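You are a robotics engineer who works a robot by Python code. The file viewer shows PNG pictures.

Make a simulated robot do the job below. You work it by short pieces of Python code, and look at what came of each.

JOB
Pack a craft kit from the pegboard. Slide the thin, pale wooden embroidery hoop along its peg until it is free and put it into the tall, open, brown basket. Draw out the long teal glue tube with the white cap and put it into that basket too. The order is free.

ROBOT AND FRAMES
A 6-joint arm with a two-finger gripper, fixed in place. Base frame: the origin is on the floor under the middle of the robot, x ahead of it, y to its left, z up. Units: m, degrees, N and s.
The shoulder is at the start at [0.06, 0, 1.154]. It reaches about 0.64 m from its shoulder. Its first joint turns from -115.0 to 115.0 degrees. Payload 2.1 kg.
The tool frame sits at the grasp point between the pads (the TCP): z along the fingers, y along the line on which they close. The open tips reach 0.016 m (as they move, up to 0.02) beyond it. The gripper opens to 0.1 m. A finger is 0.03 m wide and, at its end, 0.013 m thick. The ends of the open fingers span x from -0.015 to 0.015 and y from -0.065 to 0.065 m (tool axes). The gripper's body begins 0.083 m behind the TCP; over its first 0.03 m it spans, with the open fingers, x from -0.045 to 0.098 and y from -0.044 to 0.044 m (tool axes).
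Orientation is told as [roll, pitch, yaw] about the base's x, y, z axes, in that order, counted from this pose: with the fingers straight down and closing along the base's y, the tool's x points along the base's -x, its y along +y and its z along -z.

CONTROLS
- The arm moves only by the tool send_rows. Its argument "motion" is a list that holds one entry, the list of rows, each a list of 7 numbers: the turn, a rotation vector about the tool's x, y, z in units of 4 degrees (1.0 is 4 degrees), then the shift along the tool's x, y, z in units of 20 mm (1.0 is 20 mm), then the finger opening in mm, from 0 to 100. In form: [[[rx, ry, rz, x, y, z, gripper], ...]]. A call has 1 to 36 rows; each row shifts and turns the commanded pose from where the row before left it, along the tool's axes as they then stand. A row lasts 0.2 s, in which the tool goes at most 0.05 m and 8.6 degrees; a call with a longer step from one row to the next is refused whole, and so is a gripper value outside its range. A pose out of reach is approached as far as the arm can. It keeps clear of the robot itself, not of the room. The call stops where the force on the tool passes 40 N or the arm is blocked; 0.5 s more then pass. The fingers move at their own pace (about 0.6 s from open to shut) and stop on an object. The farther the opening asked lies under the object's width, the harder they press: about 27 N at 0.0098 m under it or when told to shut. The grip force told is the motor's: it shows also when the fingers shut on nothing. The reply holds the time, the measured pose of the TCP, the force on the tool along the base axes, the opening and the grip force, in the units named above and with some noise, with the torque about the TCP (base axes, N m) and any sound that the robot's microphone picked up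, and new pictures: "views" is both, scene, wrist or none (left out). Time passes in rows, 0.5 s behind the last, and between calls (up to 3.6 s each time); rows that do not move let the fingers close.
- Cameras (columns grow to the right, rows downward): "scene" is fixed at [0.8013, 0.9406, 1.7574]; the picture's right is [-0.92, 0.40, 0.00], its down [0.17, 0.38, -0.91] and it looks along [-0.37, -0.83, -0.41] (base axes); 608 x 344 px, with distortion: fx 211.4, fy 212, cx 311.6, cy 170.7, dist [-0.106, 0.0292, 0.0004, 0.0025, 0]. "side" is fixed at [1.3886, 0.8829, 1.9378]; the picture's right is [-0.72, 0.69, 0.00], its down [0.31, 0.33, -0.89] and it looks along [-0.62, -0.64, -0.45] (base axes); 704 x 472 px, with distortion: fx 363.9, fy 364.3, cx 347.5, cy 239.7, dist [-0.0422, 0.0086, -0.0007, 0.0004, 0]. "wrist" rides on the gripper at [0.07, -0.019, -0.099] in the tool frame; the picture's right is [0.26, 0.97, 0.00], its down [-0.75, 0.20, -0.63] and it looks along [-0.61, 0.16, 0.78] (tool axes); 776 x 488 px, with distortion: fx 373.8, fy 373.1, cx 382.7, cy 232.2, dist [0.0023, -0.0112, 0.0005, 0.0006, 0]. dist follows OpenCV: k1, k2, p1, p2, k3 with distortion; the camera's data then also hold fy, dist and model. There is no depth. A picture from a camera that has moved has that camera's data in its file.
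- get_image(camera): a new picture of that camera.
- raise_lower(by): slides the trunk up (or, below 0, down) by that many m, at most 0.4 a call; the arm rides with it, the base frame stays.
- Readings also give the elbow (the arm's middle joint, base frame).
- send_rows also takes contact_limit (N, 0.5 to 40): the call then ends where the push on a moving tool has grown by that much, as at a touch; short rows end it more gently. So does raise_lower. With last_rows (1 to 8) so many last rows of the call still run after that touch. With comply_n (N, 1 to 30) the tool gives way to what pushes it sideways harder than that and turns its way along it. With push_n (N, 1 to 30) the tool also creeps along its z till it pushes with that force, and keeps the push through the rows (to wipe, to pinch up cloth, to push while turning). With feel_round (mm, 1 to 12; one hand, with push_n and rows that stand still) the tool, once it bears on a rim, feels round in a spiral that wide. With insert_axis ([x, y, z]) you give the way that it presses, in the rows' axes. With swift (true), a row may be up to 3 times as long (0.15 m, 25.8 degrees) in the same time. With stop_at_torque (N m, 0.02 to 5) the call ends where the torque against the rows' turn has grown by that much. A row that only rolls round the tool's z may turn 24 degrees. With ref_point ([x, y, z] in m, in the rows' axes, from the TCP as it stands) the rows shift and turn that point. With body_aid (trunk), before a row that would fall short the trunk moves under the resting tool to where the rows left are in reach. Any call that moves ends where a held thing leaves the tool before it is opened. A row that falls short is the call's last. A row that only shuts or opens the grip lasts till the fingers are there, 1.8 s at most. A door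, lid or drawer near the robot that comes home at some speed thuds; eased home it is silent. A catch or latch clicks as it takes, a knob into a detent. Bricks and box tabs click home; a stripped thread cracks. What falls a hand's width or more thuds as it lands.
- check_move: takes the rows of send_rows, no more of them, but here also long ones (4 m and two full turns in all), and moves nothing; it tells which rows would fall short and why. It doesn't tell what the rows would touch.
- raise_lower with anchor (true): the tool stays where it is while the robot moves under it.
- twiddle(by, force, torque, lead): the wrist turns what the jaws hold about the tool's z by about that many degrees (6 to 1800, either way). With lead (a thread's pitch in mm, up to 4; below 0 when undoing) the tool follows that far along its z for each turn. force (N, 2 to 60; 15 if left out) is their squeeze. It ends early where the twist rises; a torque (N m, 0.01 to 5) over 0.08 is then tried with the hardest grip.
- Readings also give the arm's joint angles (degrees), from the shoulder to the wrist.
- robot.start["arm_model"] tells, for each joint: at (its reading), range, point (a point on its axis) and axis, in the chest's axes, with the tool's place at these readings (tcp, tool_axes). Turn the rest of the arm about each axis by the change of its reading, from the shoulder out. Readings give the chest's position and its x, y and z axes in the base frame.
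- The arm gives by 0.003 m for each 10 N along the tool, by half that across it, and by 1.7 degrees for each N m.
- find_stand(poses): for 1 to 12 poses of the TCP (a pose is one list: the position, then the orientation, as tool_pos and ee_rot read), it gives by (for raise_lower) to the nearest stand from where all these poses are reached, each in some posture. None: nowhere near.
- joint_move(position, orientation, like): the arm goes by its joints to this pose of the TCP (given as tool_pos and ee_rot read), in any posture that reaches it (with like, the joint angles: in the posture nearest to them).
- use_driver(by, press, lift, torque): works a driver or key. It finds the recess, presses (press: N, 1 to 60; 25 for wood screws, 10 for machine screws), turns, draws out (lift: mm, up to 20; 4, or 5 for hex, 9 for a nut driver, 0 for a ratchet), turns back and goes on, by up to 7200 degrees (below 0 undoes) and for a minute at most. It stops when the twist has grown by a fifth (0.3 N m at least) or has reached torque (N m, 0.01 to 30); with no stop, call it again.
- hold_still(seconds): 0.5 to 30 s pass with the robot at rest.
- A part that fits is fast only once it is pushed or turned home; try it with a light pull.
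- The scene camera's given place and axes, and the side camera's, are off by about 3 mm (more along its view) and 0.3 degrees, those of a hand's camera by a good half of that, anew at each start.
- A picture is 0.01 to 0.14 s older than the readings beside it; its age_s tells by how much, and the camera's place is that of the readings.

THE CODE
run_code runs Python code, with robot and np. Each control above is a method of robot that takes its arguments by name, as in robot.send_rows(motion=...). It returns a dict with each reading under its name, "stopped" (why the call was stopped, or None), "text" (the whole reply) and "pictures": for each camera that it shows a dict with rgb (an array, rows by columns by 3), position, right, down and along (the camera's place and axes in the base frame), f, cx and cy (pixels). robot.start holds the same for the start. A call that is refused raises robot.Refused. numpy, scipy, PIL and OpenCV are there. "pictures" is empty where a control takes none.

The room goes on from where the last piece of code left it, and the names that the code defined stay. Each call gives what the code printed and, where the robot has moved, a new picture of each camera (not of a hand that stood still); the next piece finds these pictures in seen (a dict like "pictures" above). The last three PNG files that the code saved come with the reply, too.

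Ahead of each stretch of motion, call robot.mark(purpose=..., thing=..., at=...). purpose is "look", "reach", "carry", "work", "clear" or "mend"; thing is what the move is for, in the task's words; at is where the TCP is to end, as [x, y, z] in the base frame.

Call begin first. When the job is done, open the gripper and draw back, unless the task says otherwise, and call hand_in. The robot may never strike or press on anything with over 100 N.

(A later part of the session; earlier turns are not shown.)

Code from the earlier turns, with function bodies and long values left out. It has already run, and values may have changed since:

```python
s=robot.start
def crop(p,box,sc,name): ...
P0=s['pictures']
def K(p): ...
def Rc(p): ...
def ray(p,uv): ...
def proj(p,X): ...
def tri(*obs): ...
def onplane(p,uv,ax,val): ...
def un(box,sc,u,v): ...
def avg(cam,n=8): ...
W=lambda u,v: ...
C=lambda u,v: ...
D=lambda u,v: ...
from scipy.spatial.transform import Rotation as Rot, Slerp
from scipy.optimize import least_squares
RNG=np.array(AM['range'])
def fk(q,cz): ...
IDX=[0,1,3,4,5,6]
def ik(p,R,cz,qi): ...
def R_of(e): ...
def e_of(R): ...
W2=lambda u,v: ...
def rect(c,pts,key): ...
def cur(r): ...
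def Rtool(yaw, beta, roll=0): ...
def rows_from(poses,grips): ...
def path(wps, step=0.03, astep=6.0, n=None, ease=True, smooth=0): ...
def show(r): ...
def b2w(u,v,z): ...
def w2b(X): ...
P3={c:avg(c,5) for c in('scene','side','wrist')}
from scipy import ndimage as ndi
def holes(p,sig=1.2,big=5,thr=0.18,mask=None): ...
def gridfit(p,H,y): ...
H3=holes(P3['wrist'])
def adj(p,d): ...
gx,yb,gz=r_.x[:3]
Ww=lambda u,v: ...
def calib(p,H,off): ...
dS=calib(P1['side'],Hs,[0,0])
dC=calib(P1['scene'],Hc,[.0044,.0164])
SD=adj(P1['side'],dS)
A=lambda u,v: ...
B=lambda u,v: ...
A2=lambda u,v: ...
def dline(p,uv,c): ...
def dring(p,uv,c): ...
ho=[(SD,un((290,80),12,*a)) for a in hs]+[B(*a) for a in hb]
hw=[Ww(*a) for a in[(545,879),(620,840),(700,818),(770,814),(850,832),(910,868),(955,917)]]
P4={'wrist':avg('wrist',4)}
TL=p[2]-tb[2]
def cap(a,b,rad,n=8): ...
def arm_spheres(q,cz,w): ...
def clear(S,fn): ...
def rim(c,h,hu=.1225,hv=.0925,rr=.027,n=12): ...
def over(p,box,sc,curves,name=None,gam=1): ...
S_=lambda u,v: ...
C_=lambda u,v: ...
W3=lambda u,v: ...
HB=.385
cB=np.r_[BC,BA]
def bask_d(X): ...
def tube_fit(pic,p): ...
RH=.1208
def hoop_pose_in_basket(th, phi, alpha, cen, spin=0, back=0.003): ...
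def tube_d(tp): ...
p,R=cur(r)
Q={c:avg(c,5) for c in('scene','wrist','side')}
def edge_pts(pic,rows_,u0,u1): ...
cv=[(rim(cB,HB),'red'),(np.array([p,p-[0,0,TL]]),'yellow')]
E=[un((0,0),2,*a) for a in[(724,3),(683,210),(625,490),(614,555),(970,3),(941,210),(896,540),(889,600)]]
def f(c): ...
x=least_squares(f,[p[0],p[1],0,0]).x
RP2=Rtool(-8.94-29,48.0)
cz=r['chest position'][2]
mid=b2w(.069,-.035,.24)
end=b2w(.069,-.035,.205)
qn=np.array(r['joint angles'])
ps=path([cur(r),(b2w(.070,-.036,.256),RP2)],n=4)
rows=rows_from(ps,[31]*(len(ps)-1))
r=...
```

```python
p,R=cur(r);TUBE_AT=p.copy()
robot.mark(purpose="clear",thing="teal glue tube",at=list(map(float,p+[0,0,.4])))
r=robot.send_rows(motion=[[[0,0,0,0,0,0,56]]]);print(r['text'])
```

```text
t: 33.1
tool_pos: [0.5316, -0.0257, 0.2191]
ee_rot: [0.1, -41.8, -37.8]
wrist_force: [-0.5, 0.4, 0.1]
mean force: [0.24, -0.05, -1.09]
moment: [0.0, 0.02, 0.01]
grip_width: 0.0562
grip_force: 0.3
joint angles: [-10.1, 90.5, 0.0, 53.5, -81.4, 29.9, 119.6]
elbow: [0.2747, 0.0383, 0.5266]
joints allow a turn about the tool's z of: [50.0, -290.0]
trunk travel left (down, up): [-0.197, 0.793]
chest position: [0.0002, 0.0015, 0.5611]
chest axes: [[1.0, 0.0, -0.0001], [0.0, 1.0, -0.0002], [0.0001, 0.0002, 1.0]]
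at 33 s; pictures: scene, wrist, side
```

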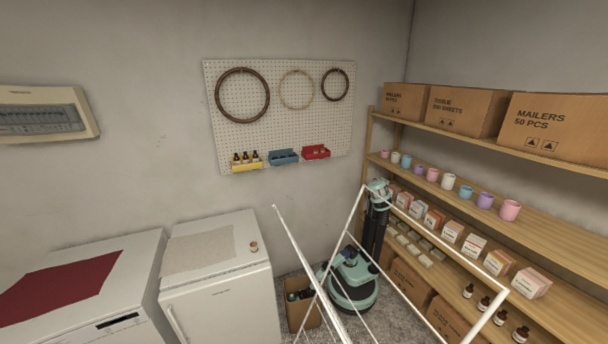

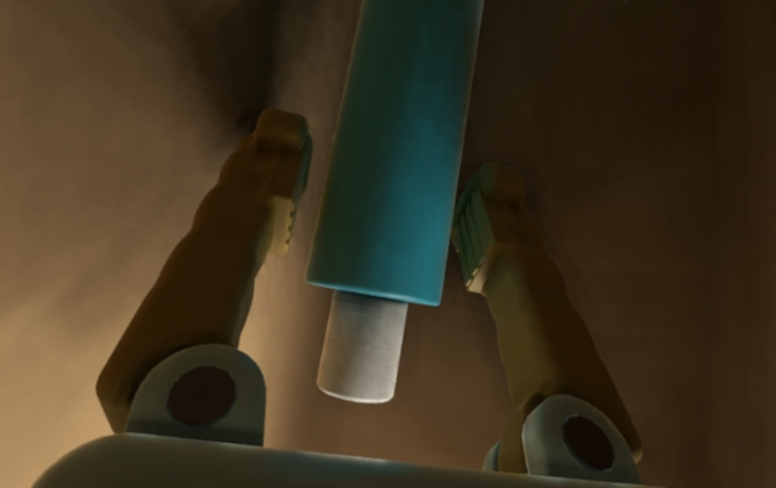

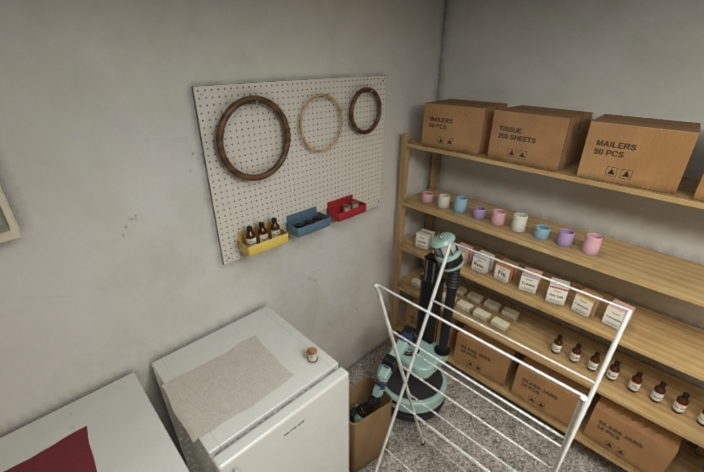

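```python
r=robot.raise_lower(by=0.4);show(r)
HC=np.array([0.3104,-0.4028,1.6657]);Y=np.array([0,1.,0])
def hoop_grip(psi,alpha,C=None,back=.003,off=0.):
    C=HC if C is None else C
    ps_,al=np.radians([psi,alpha]);rr=np.array([np.cos(ps_),0,np.sin(ps_)])
    tz=rr*np.sin(al)-Y*np.cos(al);ty=rr*np.cos(al)+Y*np.sin(al)
    return C-RH*rr-back*tz+off*ty,np.c_[np.cross(ty,tz),ty,tz]
def box_d(X,lo,hi_):
    return np.linalg.norm(np.maximum(np.maximum(np.array(lo)-X,X-np.array(hi_)),0),axis=1)
def ring_d(X,c,Rr,rr): return np.hypot(np.hypot(X[:,0]-c[0],X[:,2]-c[2])-Rr,X[:,1]-c[1])-rr
sm=[(SD,un((290,80),12,*a)) for a in[(930,115),(790,215),(738,420),(790,590),(885,625),(1030,520),(1072,340),(1050,195)]]
Xs=np.array([onplane(p_,uv,1,-.403) for p_,uv in sm]);SM=least_squares(lambda c:np.hypot(Xs[:,0]-c[0],Xs[:,2]-c[1])-c[2],[.04,1.7,.09]).x;print('small hoop',SM)
def room_d(X):
    return np.min([X[:,1]-yb,box_d(X,(.08,-.44,1.19),(.55,-.335,1.275)),box_d(X,(.58,-.44,1.19),(.79,-.335,1.32)),ring_d(X,(SM[0],-.403,SM[1]),SM[2],.014),ring_d(X,(.65,-.403,1.625),.155,.016),
       box_d(X,(.675,-.45,0),(1.3,.15,.85)),box_d(X,(.22,.245,0),(.69,1.2,1.31))],axis=0)
for cz_ in(1.353,1.30):
 for psi in(35,50,65):
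  for al in(60,65):
    pp,RR=hoop_grip(psi,al,off=.002);q,e=ik(pp,RR,cz_,[75,20,0,90,130,80,-90]);q2,e2=ik(pp+[0,.09,.02],RR,cz_,q)
    print(cz_,psi,al,q.round(0),round(e,4),q2.round(0),round(e2,4),clear(arm_spheres(q,cz_,.024),room_d))
```

```text
{'stopped': None, 't': 39.6, 'tool_pos': [0.5319, -0.0261, 0.6178], 'ee_rot': [0.1, -41.8, -37.8], 'wrist_force': [-0.3, 0.4, 0.6], 'moment': [-0.02, -0.01, -0.01], 'grip_width': 0.0562, 'grip_force': 0.0, 'joint angles': [-10.1, 91.6, 0.0, 52.3, -81.0, 29.9, 119.1], 'trunk travel left (down, up)': [-0.597, 0.393], 'chest position': [-0.0005, 0.0008, 0.9634]}
small hoop [0.0308 1.6921 0.1001]
1.353 35 60 [  91.   18.    0.   99.  133.   78. -112.] 0.0 [  92.   -6.    0.  124.  132.   79. -112.] 0.0 {'upper': 0.26, 'elbow': 0.251, 'fore': 0.11, 'wrist': 0.096, 'j6': 0.069, 'flange': 0.046, 'body': 0.031, 'cam': 0.05, 'fing': 0.005}
1.353 35 65 [  93.   23.    0.   93.  130.   83. -110.] 0.0 [  94.   -1.    0.  120.  130.   86. -111.] 0.0 {'upper': 0.245, 'elbow': 0.236, 'fore': 0.098, 'wrist': 0.087, 'j6': 0.063, 'flange': 0.04, 'body': 0.024, 'cam': 0.041, 'fing': 0.005}
1.353 50 60 [  80.   26.    0.  105.  152.   90. -121.] 0.0 [  76.    3.    0.  132.  155.   92. -126.] 0.0 {'upper': 0.239, 'elbow': 0.224, 'fore': 0.115, 'wrist': 0.106, 'j6': 0.079, 'flange': 0.055, 'body': 0.033, 'cam': 0.05, 'fing': 0.005}
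1.353 50 65 [  82.   30.    0.  100.  149.   94. -120.] 0.0 [  79.    8.    0.  128.  150.   98. -125.] 0.0 {'upper': 0.228, 'elbow': 0.213, 'fore': 0.098, 'wrist': 0.088, 'j6': 0.067, 'flange': 0.044, 'body': 0.024, 'cam': 0.041, 'fing': 0.005}
1.353 65 60 [  72.   37.    0.  100.  164.  100. -121.] 0.0171 [  68.   17.    0.  128.  164.  108. -127.] 0.0249 {'upper': 0.224, 'elbow': 0.203, 'fore': 0.084, 'wrist': 0.082, 'j6': 0.072, 'flange': 0.048, 'body': 0.027, 'cam': 0.047, 'fing': 0.004}
1.353 65 65 [  71.   41.    0.   95.  164.  103. -122.] 0.0085 [  67.   22.    0.  124.  164.  112. -128.] 0.0151 {'upper': 0.219, 'elbow': 0.198, 'fore': 0.071, 'wrist': 0.069, 'j6': 0.064, 'flange': 0.041, 'body': 0.021, 'cam': 0.039, 'fing': 0.005}
1.3 35 60 [  91.   15.    0.   88.  130.   69. -101.] 0.0 [  92.   -9.    0.  111.  129.   69. -100.] 0.0 {'upper': 0.257, 'elbow': 0.27, 'fore': 0.11, 'wrist': 0.097, 'j6': 0.069, 'flange': 0.046, 'body': 0.031, 'cam': 0.05, 'fing': 0.005}
1.3 35 65 [ 93.  20.   0.  82. 128.  74. -99.] 0.0 [  94.   -4.    0.  108.  128.   76. -100.] 0.0 {'upper': 0.257, 'elbow': 0.256, 'fore': 0.098, 'wrist': 0.088, 'j6': 0.063, 'flange': 0.04, 'body': 0.024, 'cam': 0.041, 'fing': 0.005}
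1.3 50 60 [  80.   20.    0.   99.  152.   78. -115.] 0.0 [  76.   -4.    0.  124.  155.   78. -119.] 0.0 {'upper': 0.257, 'elbow': 0.254, 'fore': 0.115, 'wrist': 0.107, 'j6': 0.079, 'flange': 0.055, 'body': 0.033, 'cam': 0.05, 'fing': 0.005}
1.3 50 65 [  82.   24.    0.   93.  149.   83. -113.] 0.0 [  79.    1.    0.  120.  151.   85. -118.] 0.0 {'upper': 0.257, 'elbow': 0.243, 'fore': 0.098, 'wrist': 0.09, 'j6': 0.067, 'flange': 0.044, 'body': 0.024, 'cam': 0.041, 'fing': 0.005}
1.3 65 60 [  72.   29.    0.   96.  164.   88. -118.] 0.0176 [  68.    8.    0.  122.  164.   92. -122.] 0.0264 {'upper': 0.252, 'elbow': 0.234, 'fore': 0.084, 'wrist': 0.082, 'j6': 0.072, 'flange': 0.048, 'body': 0.027, 'cam': 0.047, 'fing': 0.003}
1.3 65 65 [  72.   33.    0.   91.  164.   92. -118.] 0.0095 [  68.   12.    0.  119.  164.   98. -124.] 0.0174 {'upper': 0.237, 'elbow': 0.222, 'fore': 0.072, 'wrist': 0.069, 'j6': 0.063, 'flange': 0.041, 'body': 0.021, 'cam': 0.039, 'fing': 0.004}
at 40 s; pictures: scene, wrist, side
```

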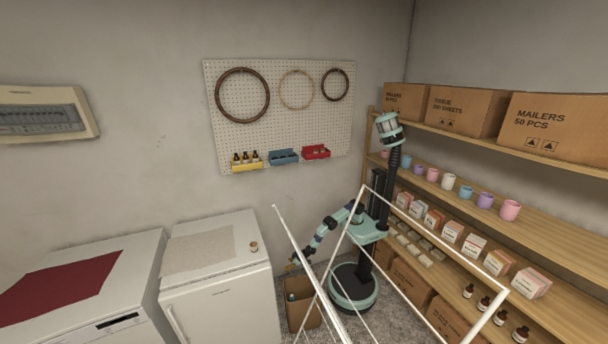

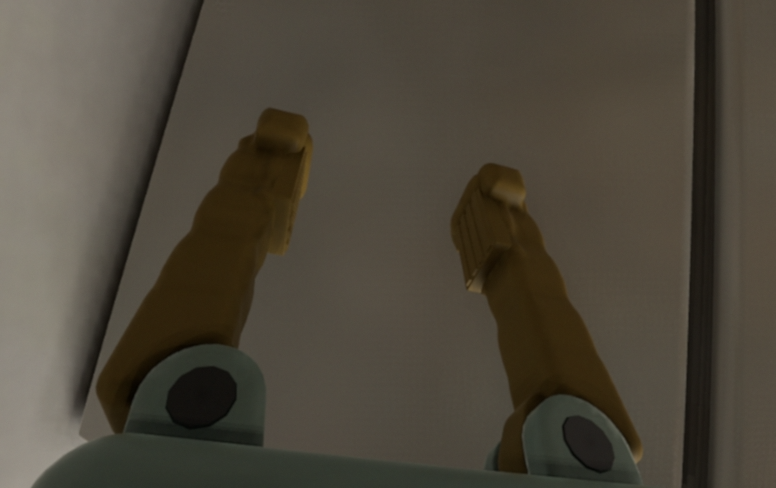

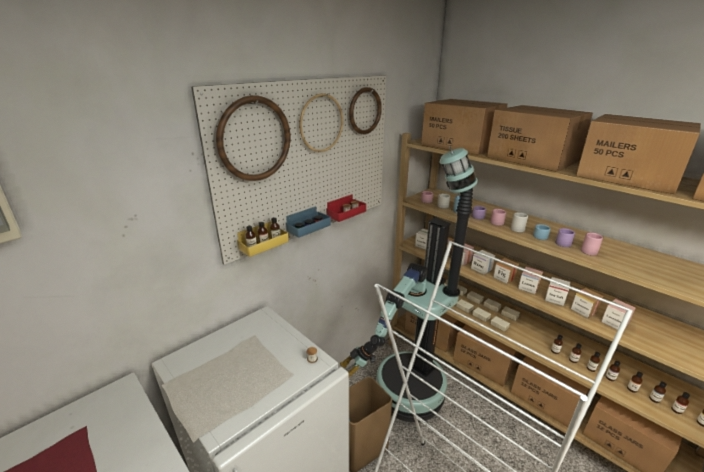

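```python
def plan_joint(qa,qb,cz,n,extra=None,w=.024,minJ5=28,margin=.04):
    t=np.linspace(0,1,n+1);tt=.5*t+.5*(3*t**2-2*t**3)
    def Qs(x):
        a=np.zeros((2,7));a[:,IDX]=x.reshape(2,6)
        return qa+np.outer(tt,qb-qa)+np.outer(np.sin(np.pi*tt),a[0])+np.outer(np.sin(2*np.pi*tt),a[1])
    def f(x):
        Q_=Qs(x);F=[fk(q,cz) for q in Q_];P=np.array([a[0] for a in F]);Rs=Rot.from_matrix([a[1] for a in F])
        o=[np.diff(P,axis=0).ravel(),.2*(Rs[:-1].inv()*Rs[1:]).as_rotvec().ravel(),.04*np.radians(np.diff(Q_,axis=0)).ravel(),.02*np.maximum(minJ5-Q_[:,5],0),
           .02*np.maximum(RNG[IDX,0]+6-Q_[:,IDX],0).ravel(),.02*np.maximum(Q_[:,IDX]-RNG[IDX,1]+6,0).ravel()]
        if extra: o.append(3*np.maximum(margin-np.array([extra(a) for a in F[1:-1]]),0))
        return np.concatenate(o)
    x=least_squares(f,np.zeros(12),diff_step=1e-3,x_scale=10,max_nfev=40).x
    return Qs(x)
PSI,AL=40,63
GP,RHp=hoop_grip(PSI,AL,back=.008)
preH=GP-.065*RHp[:,2]+[0,.012,0]
czH=1.35
qb,e=ik(preH,RHp,czH,[90,10,0,110,135,80,-112]);print(preH,qb,e)
qa=np.array(r['joint angles'],float)
Qp=plan_joint(qa,qb,czH,26,minJ5=29)
F=[fk(q,czH) for q in Qp]
for i,(q,a) in enumerate(zip(Qp,F)):
    j=max(i-1,0)
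    print(q.round(0),a[0],a[1][:,2].round(2),round(np.linalg.norm(a[0]-F[j][0]),3),round(np.degrees(Rot.from_matrix(a[1].T@F[j][1]).magnitude()),1),min(clear(arm_spheres(q,czH,.04),room_d).values()))
```

```text
[ 0.168  -0.3577  1.5462] [  99.2782   19.3836    0.      117.2329  130.5552  100.6162 -119.6009] 4.8208290688672624e-08
[-10.  92.   0.  52. -81.  30. 119.] [ 0.531  -0.0262  1.0046] [ 0.53 -0.41 -0.75] 0.0 0.0 0.132
[ -8.  87.   0.  55. -76.  30. 112.] [ 0.5323 -0.0398  1.0232] [ 0.5  -0.42 -0.76] 0.023 2.1 0.141
[ -6.  81.   0.  59. -69.  30. 104.] [ 0.5318 -0.0551  1.0455] [ 0.46 -0.42 -0.78] 0.027 2.3 0.153
[ -3.  75.   0.  63. -62.  30.  95.] [ 0.5286 -0.0716  1.0708] [ 0.43 -0.42 -0.8 ] 0.03 2.4 0.17
[  0.  68.   0.  68. -54.  30.  85.] [ 0.5223 -0.0886  1.0985] [ 0.39 -0.4  -0.83] 0.033 2.5 0.19
[  4.  60.   0.  73. -45.  30.  73.] [ 0.5125 -0.1054  1.1278] [ 0.37 -0.37 -0.85] 0.035 2.6 0.201
[  8.  53.   0.  78. -35.  29.  61.] [ 0.4996 -0.1216  1.158 ] [ 0.36 -0.33 -0.87] 0.037 2.6 0.178
[ 12.  45.   0.  83. -25.  29.  48.] [ 0.4842 -0.1372  1.1883] [ 0.36 -0.29 -0.89] 0.037 2.7 0.159
[ 17.  37.   0.  88. -14.  29.  34.] [ 0.4669 -0.1522  1.2181] [ 0.39 -0.24 -0.89] 0.037 2.9 0.144
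[22. 30.  0. 93. -3. 29. 19.] [ 0.4487 -0.167   1.2467] [ 0.43 -0.2  -0.88] 0.037 3.2 0.129
[28. 23.  0. 98.  8. 29.  4.] [ 0.4299 -0.1821  1.2736] [ 0.48 -0.18 -0.86] 0.036 3.6 0.114
[ 35.  17.   0. 102.  20.  29. -11.] [ 0.411  -0.1977  1.2985] [ 0.54 -0.17 -0.82] 0.035 4.0 0.099
[ 41.  11.   0. 106.  31.  30. -26.] [ 0.3924 -0.2136  1.3211] [ 0.6  -0.18 -0.78] 0.033 4.4 0.089
[ 48.   7.   0. 109.  43.  32. -40.] [ 0.3745 -0.2293  1.3412] [ 0.66 -0.2  -0.72] 0.031 4.7 0.085
[ 54.   4.   0. 112.  53.  34. -53.] [ 0.3578 -0.2445  1.3594] [ 0.72 -0.23 -0.66] 0.029 5.0 0.085
[ 60.   2.   0. 114.  64.  37. -66.] [ 0.343  -0.259   1.3762] [ 0.77 -0.26 -0.59] 0.027 5.3 0.087
[ 66.   1.   0. 115.  73.  41. -76.] [ 0.3302 -0.2729  1.3927] [ 0.81 -0.29 -0.51] 0.025 5.7 0.094
[ 72.   1.   0. 116.  82.  46. -86.] [ 0.3187 -0.2862  1.4096] [ 0.85 -0.32 -0.41] 0.024 6.2 0.107
[ 77.   2.   0. 117.  90.  52. -93.] [ 0.3077 -0.2992  1.4275] [ 0.89 -0.35 -0.3 ] 0.025 6.8 0.097
[  81.    4.    0.  118.   98.   58. -100.] [ 0.2959 -0.3116  1.4462] [ 0.91 -0.37 -0.18] 0.025 7.2 0.084
[  85.    6.    0.  118.  104.   65. -105.] [ 0.2823 -0.3233  1.4654] [ 0.92 -0.4  -0.05] 0.026 7.5 0.072
[  88.    8.    0.  118.  110.   72. -109.] [ 0.2663 -0.3338  1.484 ] [ 0.9  -0.42  0.08] 0.027 7.6 0.062
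[  91.   11.    0.  118.  115.   78. -112.] [ 0.2479 -0.3425  1.5013] [ 0.88 -0.44  0.2 ] 0.027 7.5 0.053
[  94.   13.    0.  118.  120.   85. -115.] [ 0.2277 -0.3492  1.5165] [ 0.84 -0.45  0.32] 0.026 7.1 0.047
[  96.   16.    0.  118.  124.   91. -117.] [ 0.2068 -0.3539  1.529 ] [ 0.79 -0.45  0.42] 0.025 6.6 0.042
[  98.   18.    0.  117.  128.   96. -118.] [ 0.1865 -0.3566  1.5389] [ 0.73 -0.46  0.5 ] 0.023 5.9 0.04
[  99.   19.    0.  117.  131.  101. -120.] [ 0.168  -0.3577  1.5462] [ 0.68 -0.45  0.57] 0.02 5.0 0.04
at 40 s; pictures: none, as the robot has not moved
```

```python
preH=GP-.042*RHp[:,2]+[0,.018,0]
robot.mark(purpose="reach",thing="pale wooden embroidery hoop",at=list(map(float,preH)))
r=robot.raise_lower(by=0.385);show(r)
czH=r['chest position'][2];qa,_=ik(*cur(r),czH,r['joint angles'])
qb,e=ik(preH,RHp,czH,[90,10,0,110,135,80,-112]);print(preH,qb,e)
Qp=plan_joint(qa,qb,czH,25,minJ5=30)
F=[fk(q,czH) for q in Qp]
print(min(min(clear(arm_spheres(q,czH,.04),room_d).values()) for q in Qp))
ps=[(a[0],a[1]) for a in F]
# ease the last stretch
ps=ps[:-2]+path([ps[-3],ps[-2],ps[-1]],n=4,ease=False)[1:]
g=np.linspace(56,24,len(ps)-5).tolist()+[24]*4
rows=rows_from(ps,g);a=np.array(rows);print(len(rows),np.linalg.norm(a[:,:3],axis=1).max()*4,np.linalg.norm(a[:,3:6],axis=1).max()*.02)
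t=robot.check_move(motion=[rows])['text'];print(t)
if 'every row' in t:
    r=robot.send_rows(motion=[rows]);show(r);print(preH,e_of(RHp))
    P5={c:avg(c,5) for c in('scene','wrist','side')}
    crop(P5['wrist'],(0,0,776,488),2,'a.png')
```

```text
{'stopped': None, 't': 45.5, 'tool_pos': [0.5313, -0.0262, 1.0034], 'ee_rot': [0.1, -41.8, -37.8], 'wrist_force': [0.2, 0.4, 0.6], 'moment': [0.0, 0.0, -0.03], 'grip_width': 0.0562, 'grip_force': 0.1, 'joint angles': [-10.2, 91.4, 0.0, 52.4, -80.9, 30.0, 119.1], 'trunk travel left (down, up)': [-0.982, 0.008], 'chest position': [-0.0009, 0.0009, 1.3476]}
[ 0.1837 -0.3621  1.5594] [  95.7506   17.4717    0.      114.8635  133.2472   95.884  -118.0818] 2.195664611743579e-12
0.035
27 7.833675344641304 0.038879433272750875
every row is in reach
{'stopped': None, 't': 51.5, 'tool_pos': [0.183, -0.3612, 1.5591], 'ee_rot': [153.3, -50.1, 179.9], 'wrist_force': [-0.1, -0.6, 0.3], 'moment': [0.02, -0.01, -0.01], 'grip_width': 0.0235, 'grip_force': 0.1, 'joint angles': [96.1, 17.5, 0.0, 114.7, 132.9, 96.2, -117.9], 'trunk travel left (down, up)': [-0.982, 0.008], 'chest position': [-0.001, 0.0006, 1.3476]}
[ 0.1837 -0.3621  1.5594] [153. -50. 180.]
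at 52 s; pictures: scene, wrist, side, a.png
```

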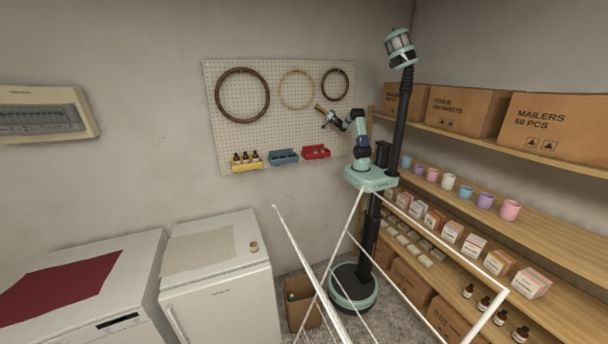

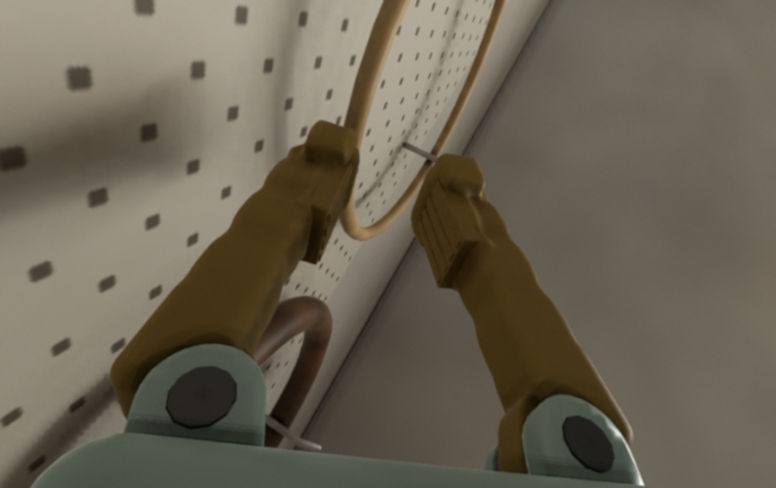

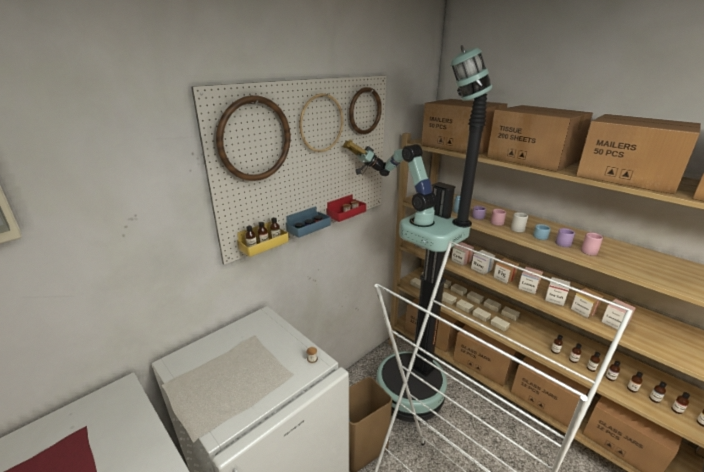

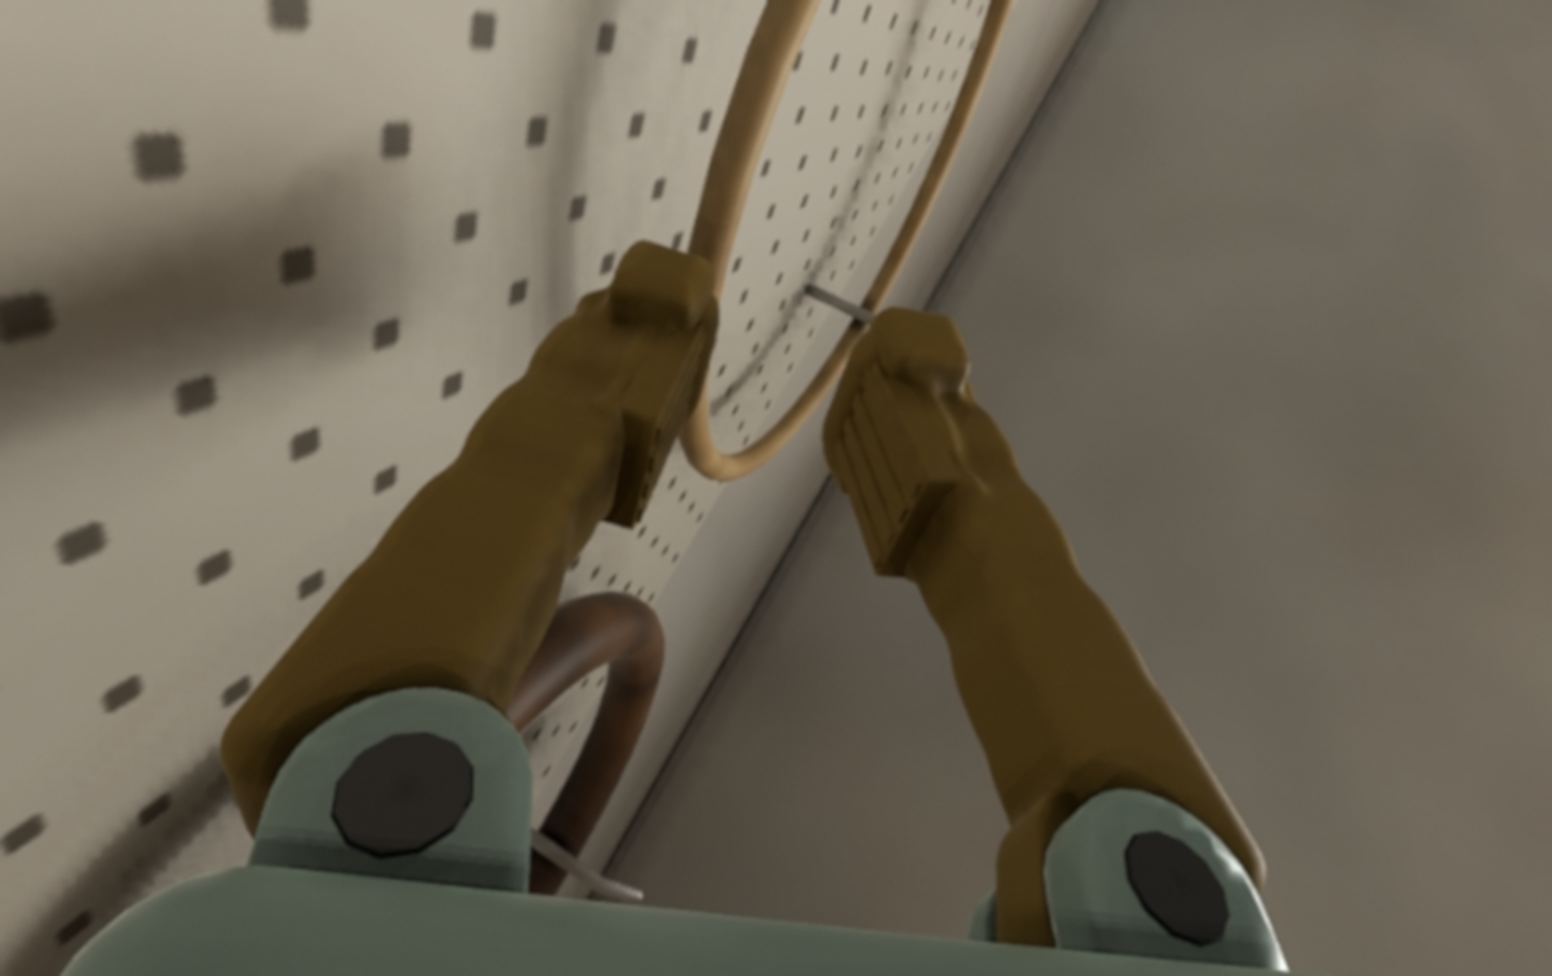

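```python
pw5=P5['wrist']
H5=np.array([un((0,0),2,*a) for a in[(158,156),(396,140),(297,265),(465,227),(386,333),(195,395),(537,131),(577,208),(517,291),(452,385),(305,443),(385,480),(81,542),(214,566),(311,584),(483,30),(605,38),(636,125),(658,188),(689,50),(705,121),(122,693),(236,690),(835,63),(800,115),(771,211),(865,68),(803,163)]])
X=np.array([onplane(pw5,h,1,yb) for h in H5]);k=np.round((X[:,[0,2]]-[gx,gz])/.025);Yh=np.c_[gx+k[:,0]*.025,np.full(len(k),yb),gz+k[:,1]*.025]
print((X-Yh)[:,[0,2]].T)
r_=least_squares(lambda d:np.r_[(proj(adj(pw5,d),Yh)-H5).ravel(),d[:3]/.005*.3,d[3:]/.002*.3],np.zeros(6),loss='soft_l1',f_scale=.5);d5=r_.x;print(np.degrees(d5[:3]),d5[3:],np.median(abs(r_.fun)))
pw5c=adj(pw5,d5);V5=lambda u,v:(pw5c,un((0,0),2,u,v))
h5=[V5(*a) for a in[(792,5),(752,100),(722,190),(708,245),(697,435),(722,468),(765,450),(820,388),(882,285),(935,175),(975,80),(1000,8)]]
for npar in(4,6):
    r_=least_squares(lambda c:[dring(p_,uv,c) for p_,uv in ho[:16]]+[3*dring(p_,uv,c) for p_,uv in hw+h5],[.3104,-.4028,1.6657,.1208,.001,.001][:npar],x_scale=.01,diff_step=1e-3);print('hoop',r_.x,r_.fun[16:]/3)
    if npar==4: HF=r_.x
# pegs
print('peg root',onplane(*V5(808,289),1,yb),'at hoop',onplane(*V5(862,314),0,HF[0]))
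for a in[(535,835),(570,860),(600,882),(640,895)]: print('small peg',onplane(*V5(*a),0,SM[0]))
print('small tip',tri(V5(640,895),(SD,un((290,80),12,996,120))))
print('thick',[np.linalg.norm(onplane(*V5(*a),1,HF[1])-pw5c['position']) for a in[(752,100)]])
crop(pw5,(330,110,470,260),8,'a.png');crop(pw5,(250,390,340,470),10,'b.png')
```

```text
[[0.0021 0.0033 0.002  0.0032 0.0022 0.0019 0.0035 0.0032 0.0032 0.002  0.0021 0.0019 0.0008 0.0009 0.0009 0.0035 0.0043 0.0044 0.0044 0.0043 0.0044
  0.0008 0.001  0.0065 0.0053 0.0054 0.0074 0.0056]
 [0.007  0.0082 0.0081 0.008  0.008  0.0081 0.0082 0.009  0.0087 0.0093 0.0081 0.0094 0.0081 0.0081 0.0092 0.0081 0.0078 0.009  0.0086 0.0088 0.0089
  0.0082 0.0091 0.01   0.0094 0.0103 0.0118 0.0112]]
[-0.0975 -0.0962 -0.0013] [-0.0018 -0.0026 -0.0057] 0.3726172195677293
hoop [ 0.3111 -0.4045  1.6659  0.1207] [-0.     -0.0001 -0.0005 -0.0003  0.      0.0003  0.0004 -0.0003  0.0003  0.0005  0.0005 -0.001   0.      0.0005  0.0005 -0.0004 -0.0008 -0.0002
 -0.0003]
hoop [ 0.3112 -0.4045  1.6658  0.1207  0.001  -0.0032] [ 0.     -0.0001 -0.0005 -0.0004 -0.0001  0.0003  0.0004 -0.0003  0.0004  0.0007  0.0006 -0.0008 -0.      0.0003  0.0003 -0.0004 -0.0006  0.0001
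  0.0001]
peg root [ 0.3119 -0.4363  1.7813] at hoop [ 0.3111 -0.405   1.779 ]
small peg [ 0.0308 -0.4116  1.7767]
small peg [ 0.0308 -0.3931  1.7765]
small peg [ 0.0308 -0.3775  1.7757]
small peg [ 0.0308 -0.3615  1.7895]
small tip (array([ 0.0296, -0.3616,  1.7928]), [0.0002, 0.0002])
thick [np.float64(0.17204668856237026)]
at 52 s; pictures: a.png, b.png
```

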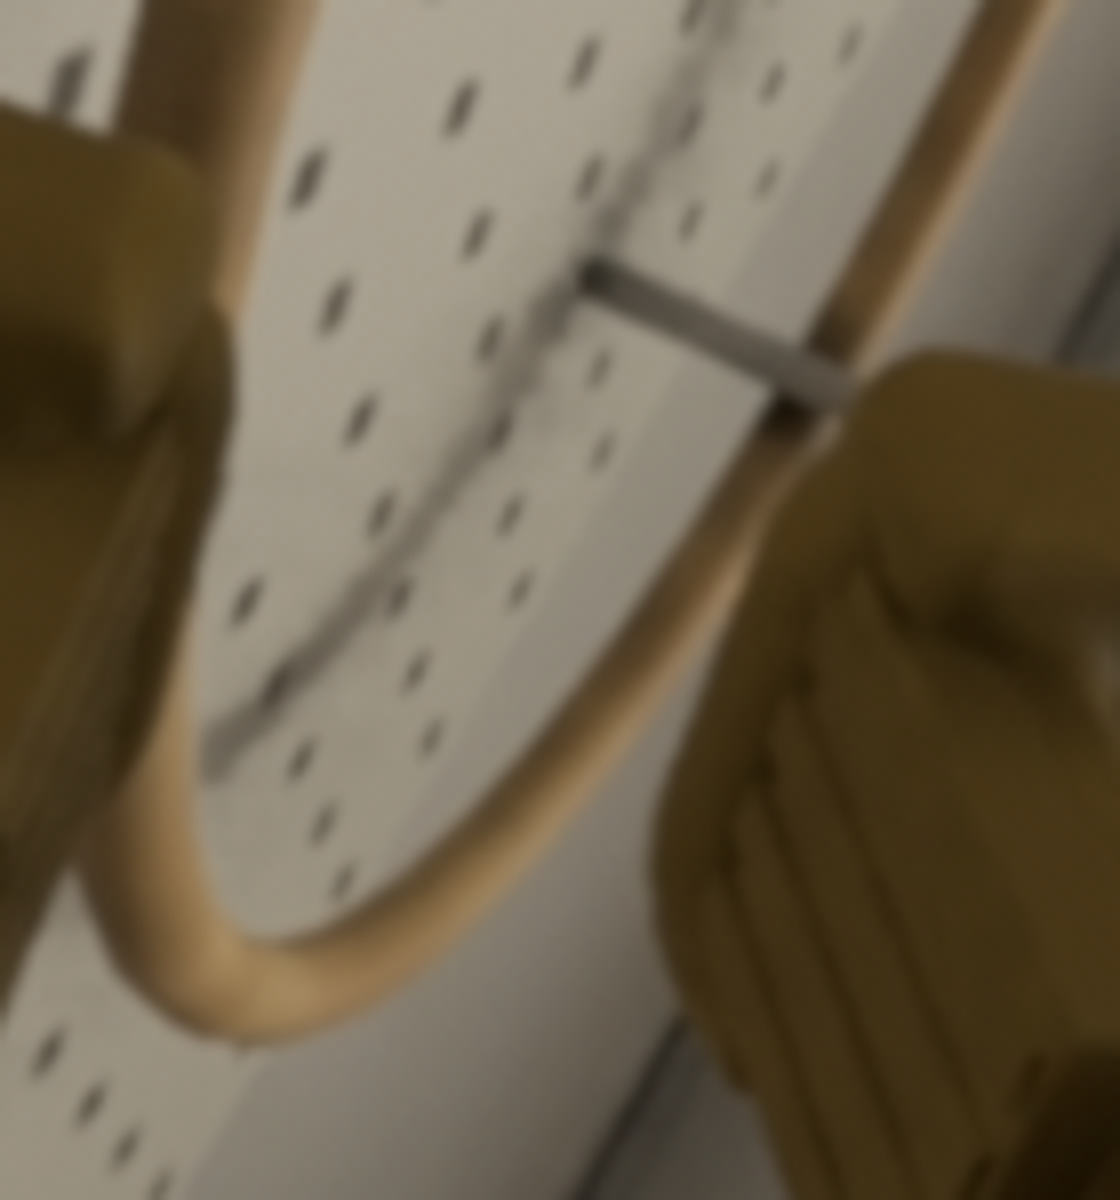

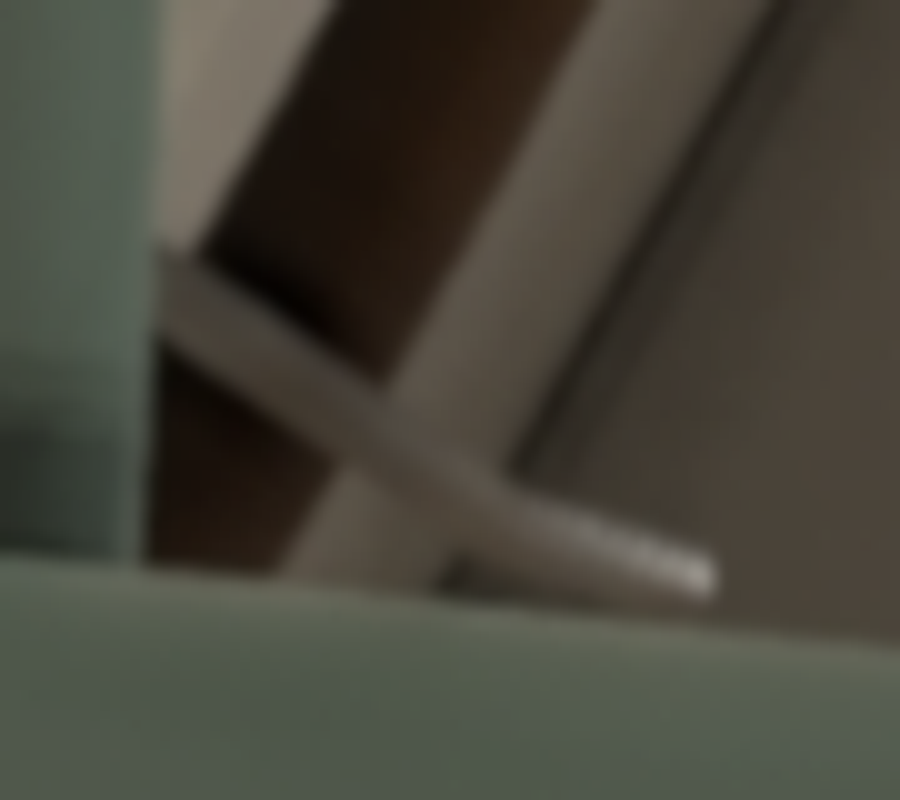

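```python
def toolpose(pic):
    Rt=np.array([[0.2589,0.9659,0.0],[-0.75,0.2019,-0.6299],[-0.6086,0.1622,0.7767]])
    Rt=Rc(P0['wrist'])@R_of(s['ee_rot']);return (np.linalg.inv(Rc(pic))@Rt)
def madj(pic,m):
    Rt=toolpose(pic);return adj(pic,np.r_[Rt@m[:3],Rt@m[3:]])
views=[]
for pic,H in((P3['wrist'],H3),(P4['wrist'],holes(P4['wrist'],big=7)),(pw5,H5)):
    pc=pw5c if pic is pw5 else pic
    X=np.array([onplane(pc,h,1,yb) for h in H]);k=np.round((X[:,[0,2]]-[gx,gz])/.025);ok=np.abs(X[:,[0,2]]-[gx,gz]-k*.025).max(1)<.006
    views.append((pic,H[ok],k[ok]));print(ok.sum())
k0=views[0][2].mean(0).round()
def f(x):
    o=[x[4:7]/.003*.3*3,x[7:10]/.0017*.3*3]
    for i,(pic,H,k) in enumerate(views):
        Yh=np.c_[x[0]+(k[:,0]-k0[0])*x[3],np.full(len(k),x[1]),x[2]+(k[:,1]-k0[1])*x[3]]
        e=x[10+6*i:16+6*i]
        o+=[(proj(adj(madj(pic,x[4:10]),e),Yh)-H).ravel(),e[:3]/.002*.9,e[3:]/.0007*.9]
    return np.concatenate(o)
r_=least_squares(f,np.r_[gx+k0[0]*.025,yb,gz+k0[1]*.025,.025,np.zeros(24)],loss='soft_l1',f_scale=1,x_scale=.001);x=r_.x
print(x[:3]-[gx+k0[0]*.025,0,gz+k0[1]*.025],x[3]*1000,np.degrees(x[4:7]),x[7:10],x[10:].reshape(3,6),np.median(abs(r_.fun)))
MW=x[4:10];yb2=x[1]
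c3=adj(madj(P3['wrist'],MW),x[10:16]);c5=adj(madj(pw5,MW),x[22:28])
ob=[(c3,uv) for _,uv in hw]+[(c5,uv) for _,uv in h5]
HF2=least_squares(lambda c:[dring(p_,uv,c) for p_,uv in ob],HF,x_scale=.01,diff_step=1e-3);print(HF2.x,HF2.fun);HF2=HF2.x
p,R=cur(r)
for nm,C in(('old',HC),('HF',HF[:3]),('HF raw',HF[:3]-d5[3:]),('HF2',HF2[:3])):
    g_,_=hoop_grip(PSI,AL,C,back=0);print(nm,R.T@(g_-p))
```

```text
278
132
28
[-0.0028 -0.432   0.0035] 24.768220366369523 [-0.0172 -0.0045 -0.047 ] [ 0.0004 -0.0005 -0.0028] [[ 0.0005  0.0012  0.0007  0.0008 -0.0001  0.0008]
 [ 0.0003  0.0001 -0.0002 -0.0011  0.     -0.0003]
 [-0.0004 -0.0014  0.0005  0.0001  0.0001 -0.0003]] 0.26396726553922356
[ 0.3104 -0.4007  1.6676  0.1199] [ 0.0003  0.0001 -0.0003 -0.0002 -0.      0.0002  0.0001 -0.0005  0.0002  0.0004  0.0004 -0.001   0.0002  0.0006  0.0005 -0.0003 -0.0007 -0.0002
 -0.0002]
old [ 0.0002 -0.0167  0.0592]
HF [ 0.0005 -0.0179  0.0606]
HF raw [-0.0026 -0.0133  0.0639]
HF2 [-0.0012 -0.0143  0.0594]
at 52 s; pictures: none, as the robot has not moved
```

```python
yb=yb2;HC=HF2[:3].copy();RH=.12;rh=.005
def intool(pic,uv,xv,p,R):
    o,d=ray(pic,uv);o=R.T@(o-p);d=R.T@d;return o+d*(xv-o[0])/d[0]
for nm,a,xv in[('L tip outer',(640,243),.015),('L tip inner',(712,268),.015),('L pad rear',(650,420),.012),('R tip inner',(880,312),.015),('R tip outer',(945,318),.015),('R pad rear',(925,487),.012),('R pad rear far',(878,572),-.012)]:
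    print(nm,intool(c5,un((0,0),2,*a),xv,p,R))
GP,RHp=hoop_grip(PSI,AL,HC,back=.007)
w1=GP-.032*RHp[:,2]
ps=path([cur(r),(w1,RHp),(GP,RHp)],step=.008,smooth=1)
q=np.array(r['joint angles'])
for a,b in ps:
    q,e=ik(a,b,czH,q);S=arm_spheres(q,czH,.0235);print(a,RHp.T@(a-GP),min(clear(S,room_d).values()))
rows=rows_from(ps,[24]*(len(ps)-1));print(robot.check_move(motion=[rows])['text'])
```

```text
L tip outer [ 0.015  -0.0268  0.0197]
L tip inner [ 0.015  -0.0141  0.0169]
L pad rear [ 0.012  -0.0191 -0.0252]
R tip inner [0.015  0.0161 0.0159]
R tip outer [0.015  0.0293 0.0201]
R pad rear [ 0.012   0.0182 -0.0272]
R pad rear far [-0.012   0.0213 -0.0204]
[ 0.183  -0.3612  1.5591] [ 0.0012  0.0137 -0.0531] 0.039
[ 0.1841 -0.3639  1.5602] [ 0.001   0.012  -0.0505] 0.037
[ 0.1859 -0.3682  1.562 ] [ 0.0008  0.0093 -0.0463] 0.032
[ 0.1882 -0.3739  1.5643] [ 0.0005  0.0058 -0.0409] 0.027
[ 0.1909 -0.3796  1.567 ] [ 0.0002  0.0024 -0.0349] 0.021
[ 0.1945 -0.3842  1.5702] [ 0.      0.0005 -0.0285] 0.016
[ 0.199  -0.3877  1.574 ] [-0.      0.     -0.0216] 0.013
[ 0.2037 -0.3909  1.578 ] [-0.      0.     -0.0147] 0.01
[ 0.2082 -0.3939  1.5818] [-0.      0.     -0.0081] 0.007
[ 0.2116 -0.3961  1.5846] [ 0.      0.     -0.0031] 0.004
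[ 0.2137 -0.3976  1.5864] [0. 0. 0.] 0.003
every row is in reach
at 52 s; pictures: scene, wrist, side
```

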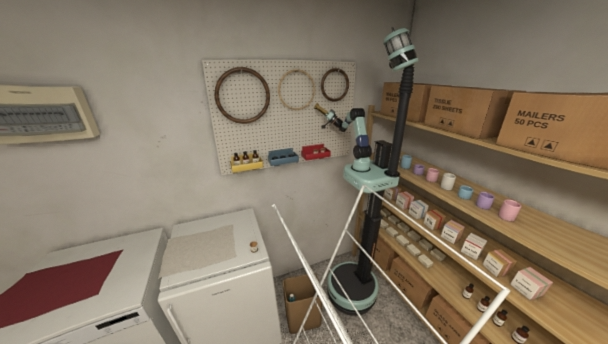

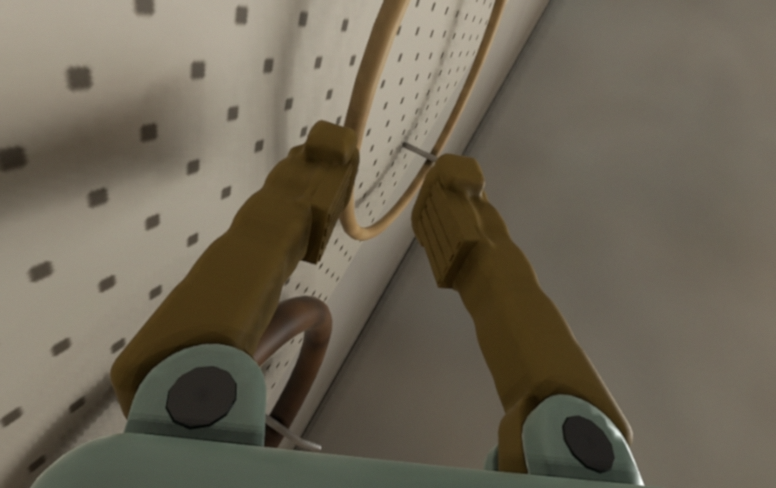

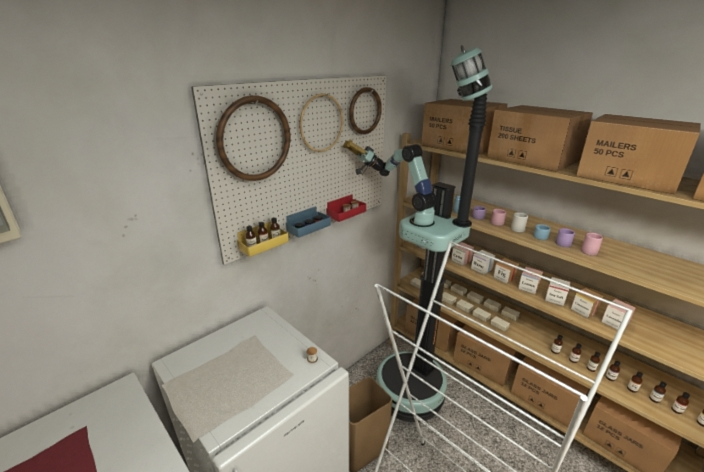

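```python
GP,RHp=hoop_grip(PSI,AL,HC,back=.008,off=.0015)
w1=GP-.03*RHp[:,2]
ps=path([cur(r),(w1,RHp),(GP,RHp)],step=.007,smooth=1)
rows=rows_from(ps,[19]*(len(ps)-1))
robot.mark(purpose="reach",thing="pale wooden embroidery hoop",at=list(map(float,GP)))
r=robot.send_rows(motion=[rows],contact_limit=4);show(r);print(GP)
P6={'wrist':avg('wrist',4)};c6=madj(P6['wrist'],MW)
tt=np.linspace(0,2*np.pi,145);ringW=HC+RH*np.c_[np.cos(tt),0*tt,np.sin(tt)]
over(c6,(200,0,600,330),3,[(ringW,'red'),(hoop_grip(PSI,AL,HC,back=0)[0],'cyan')],'a.png')
```

```text
{'stopped': None, 't': 54.3, 'tool_pos': [0.214, -0.3966, 1.5871], 'ee_rot': [152.8, -49.8, 180.1], 'wrist_force': [0.1, 0.2, -0.6], 'moment': [-0.01, 0.0, 0.01], 'grip_width': 0.0183, 'grip_force': 0.0, 'joint angles': [89.3, 21.5, 0.0, 99.7, 137.4, 84.2, -113.9], 'trunk travel left (down, up)': [-0.982, 0.008], 'chest position': [-0.001, 0.0006, 1.3476]}
[ 0.2136 -0.3958  1.5863]
at 54 s; pictures: scene, wrist, side, a.png
```

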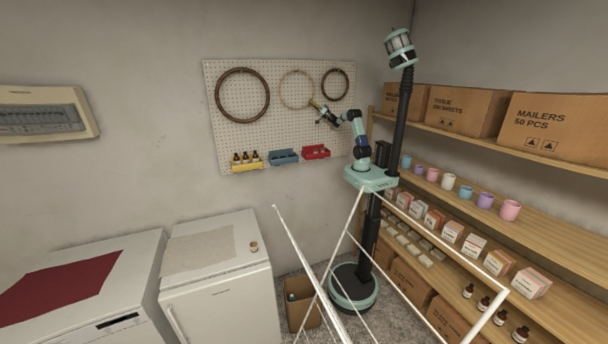

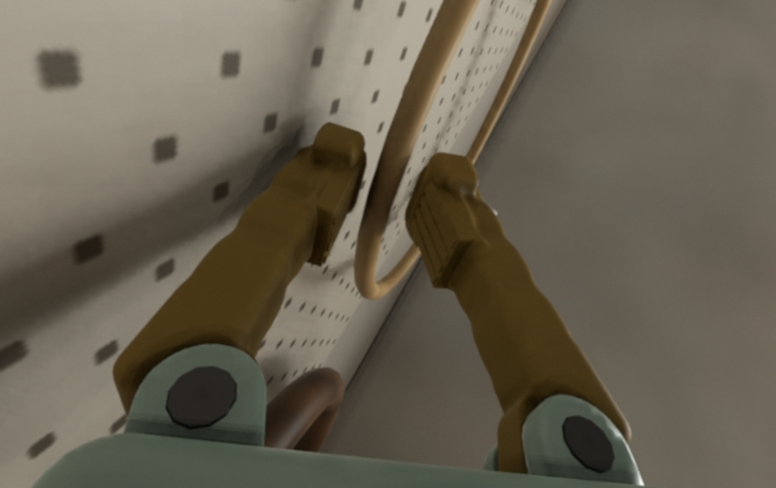

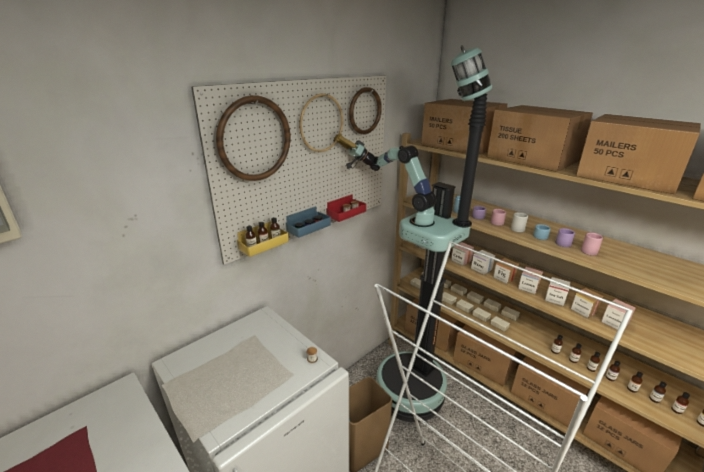

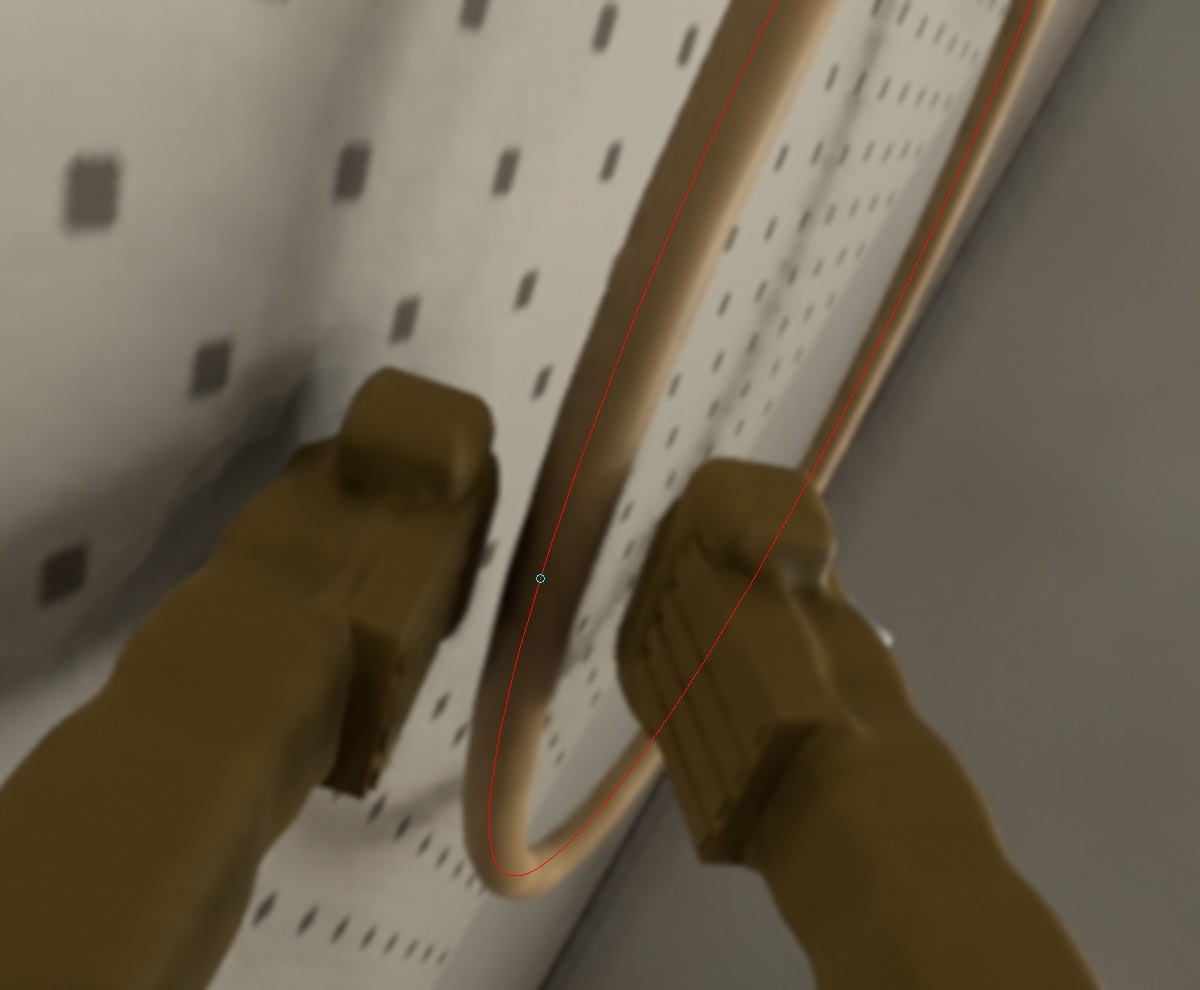

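```python
print('peg tip',onplane(c6,un((200,0),3,888,638),0,HC[0]),tri((c6,un((200,0),3,888,638)),(SD,un((300,80),24,668,325))))
r=robot.send_rows(motion=[[[0,0,0,0,0,0,0]]]);print(r['text'])
P7={'wrist':avg('wrist',4)};c7=madj(P7['wrist'],MW)
over(c7,(200,0,600,330),3,[(ringW,'red'),(hoop_grip(PSI,AL,HC,back=0)[0],'cyan')],'a.png')
```

```text
peg tip [ 0.3104 -0.358   1.7884] (array([ 0.3137, -0.3582,  1.7952]), [0.0006, 0.0006])
t: 55.1
tool_pos: [0.2139, -0.3967, 1.5869]
ee_rot: [152.7, -49.9, 180.0]
wrist_force: [0.0, 1.9, 0.1]
mean force: [-0.33, 0.1, -0.15]
moment: [0.03, 0.0, 0.0]
grip_width: 0.0099
grip_force: 26.1
joint angles: [89.3, 21.5, 0.0, 99.8, 137.4, 84.2, -113.9]
elbow: [0.0616, -0.1075, 1.5382]
joints allow a turn about the tool's z of: [280.0, -50.0]
trunk travel left (down, up): [-0.982, 0.008]
chest position: [-0.001, 0.0006, 1.3476]
chest axes: [[1.0, 0.0, 0.0], [0.0, 1.0, 0.0], [0.0, 0.0, 1.0]]
at 55 s; pictures: scene, wrist, side, a.png
```

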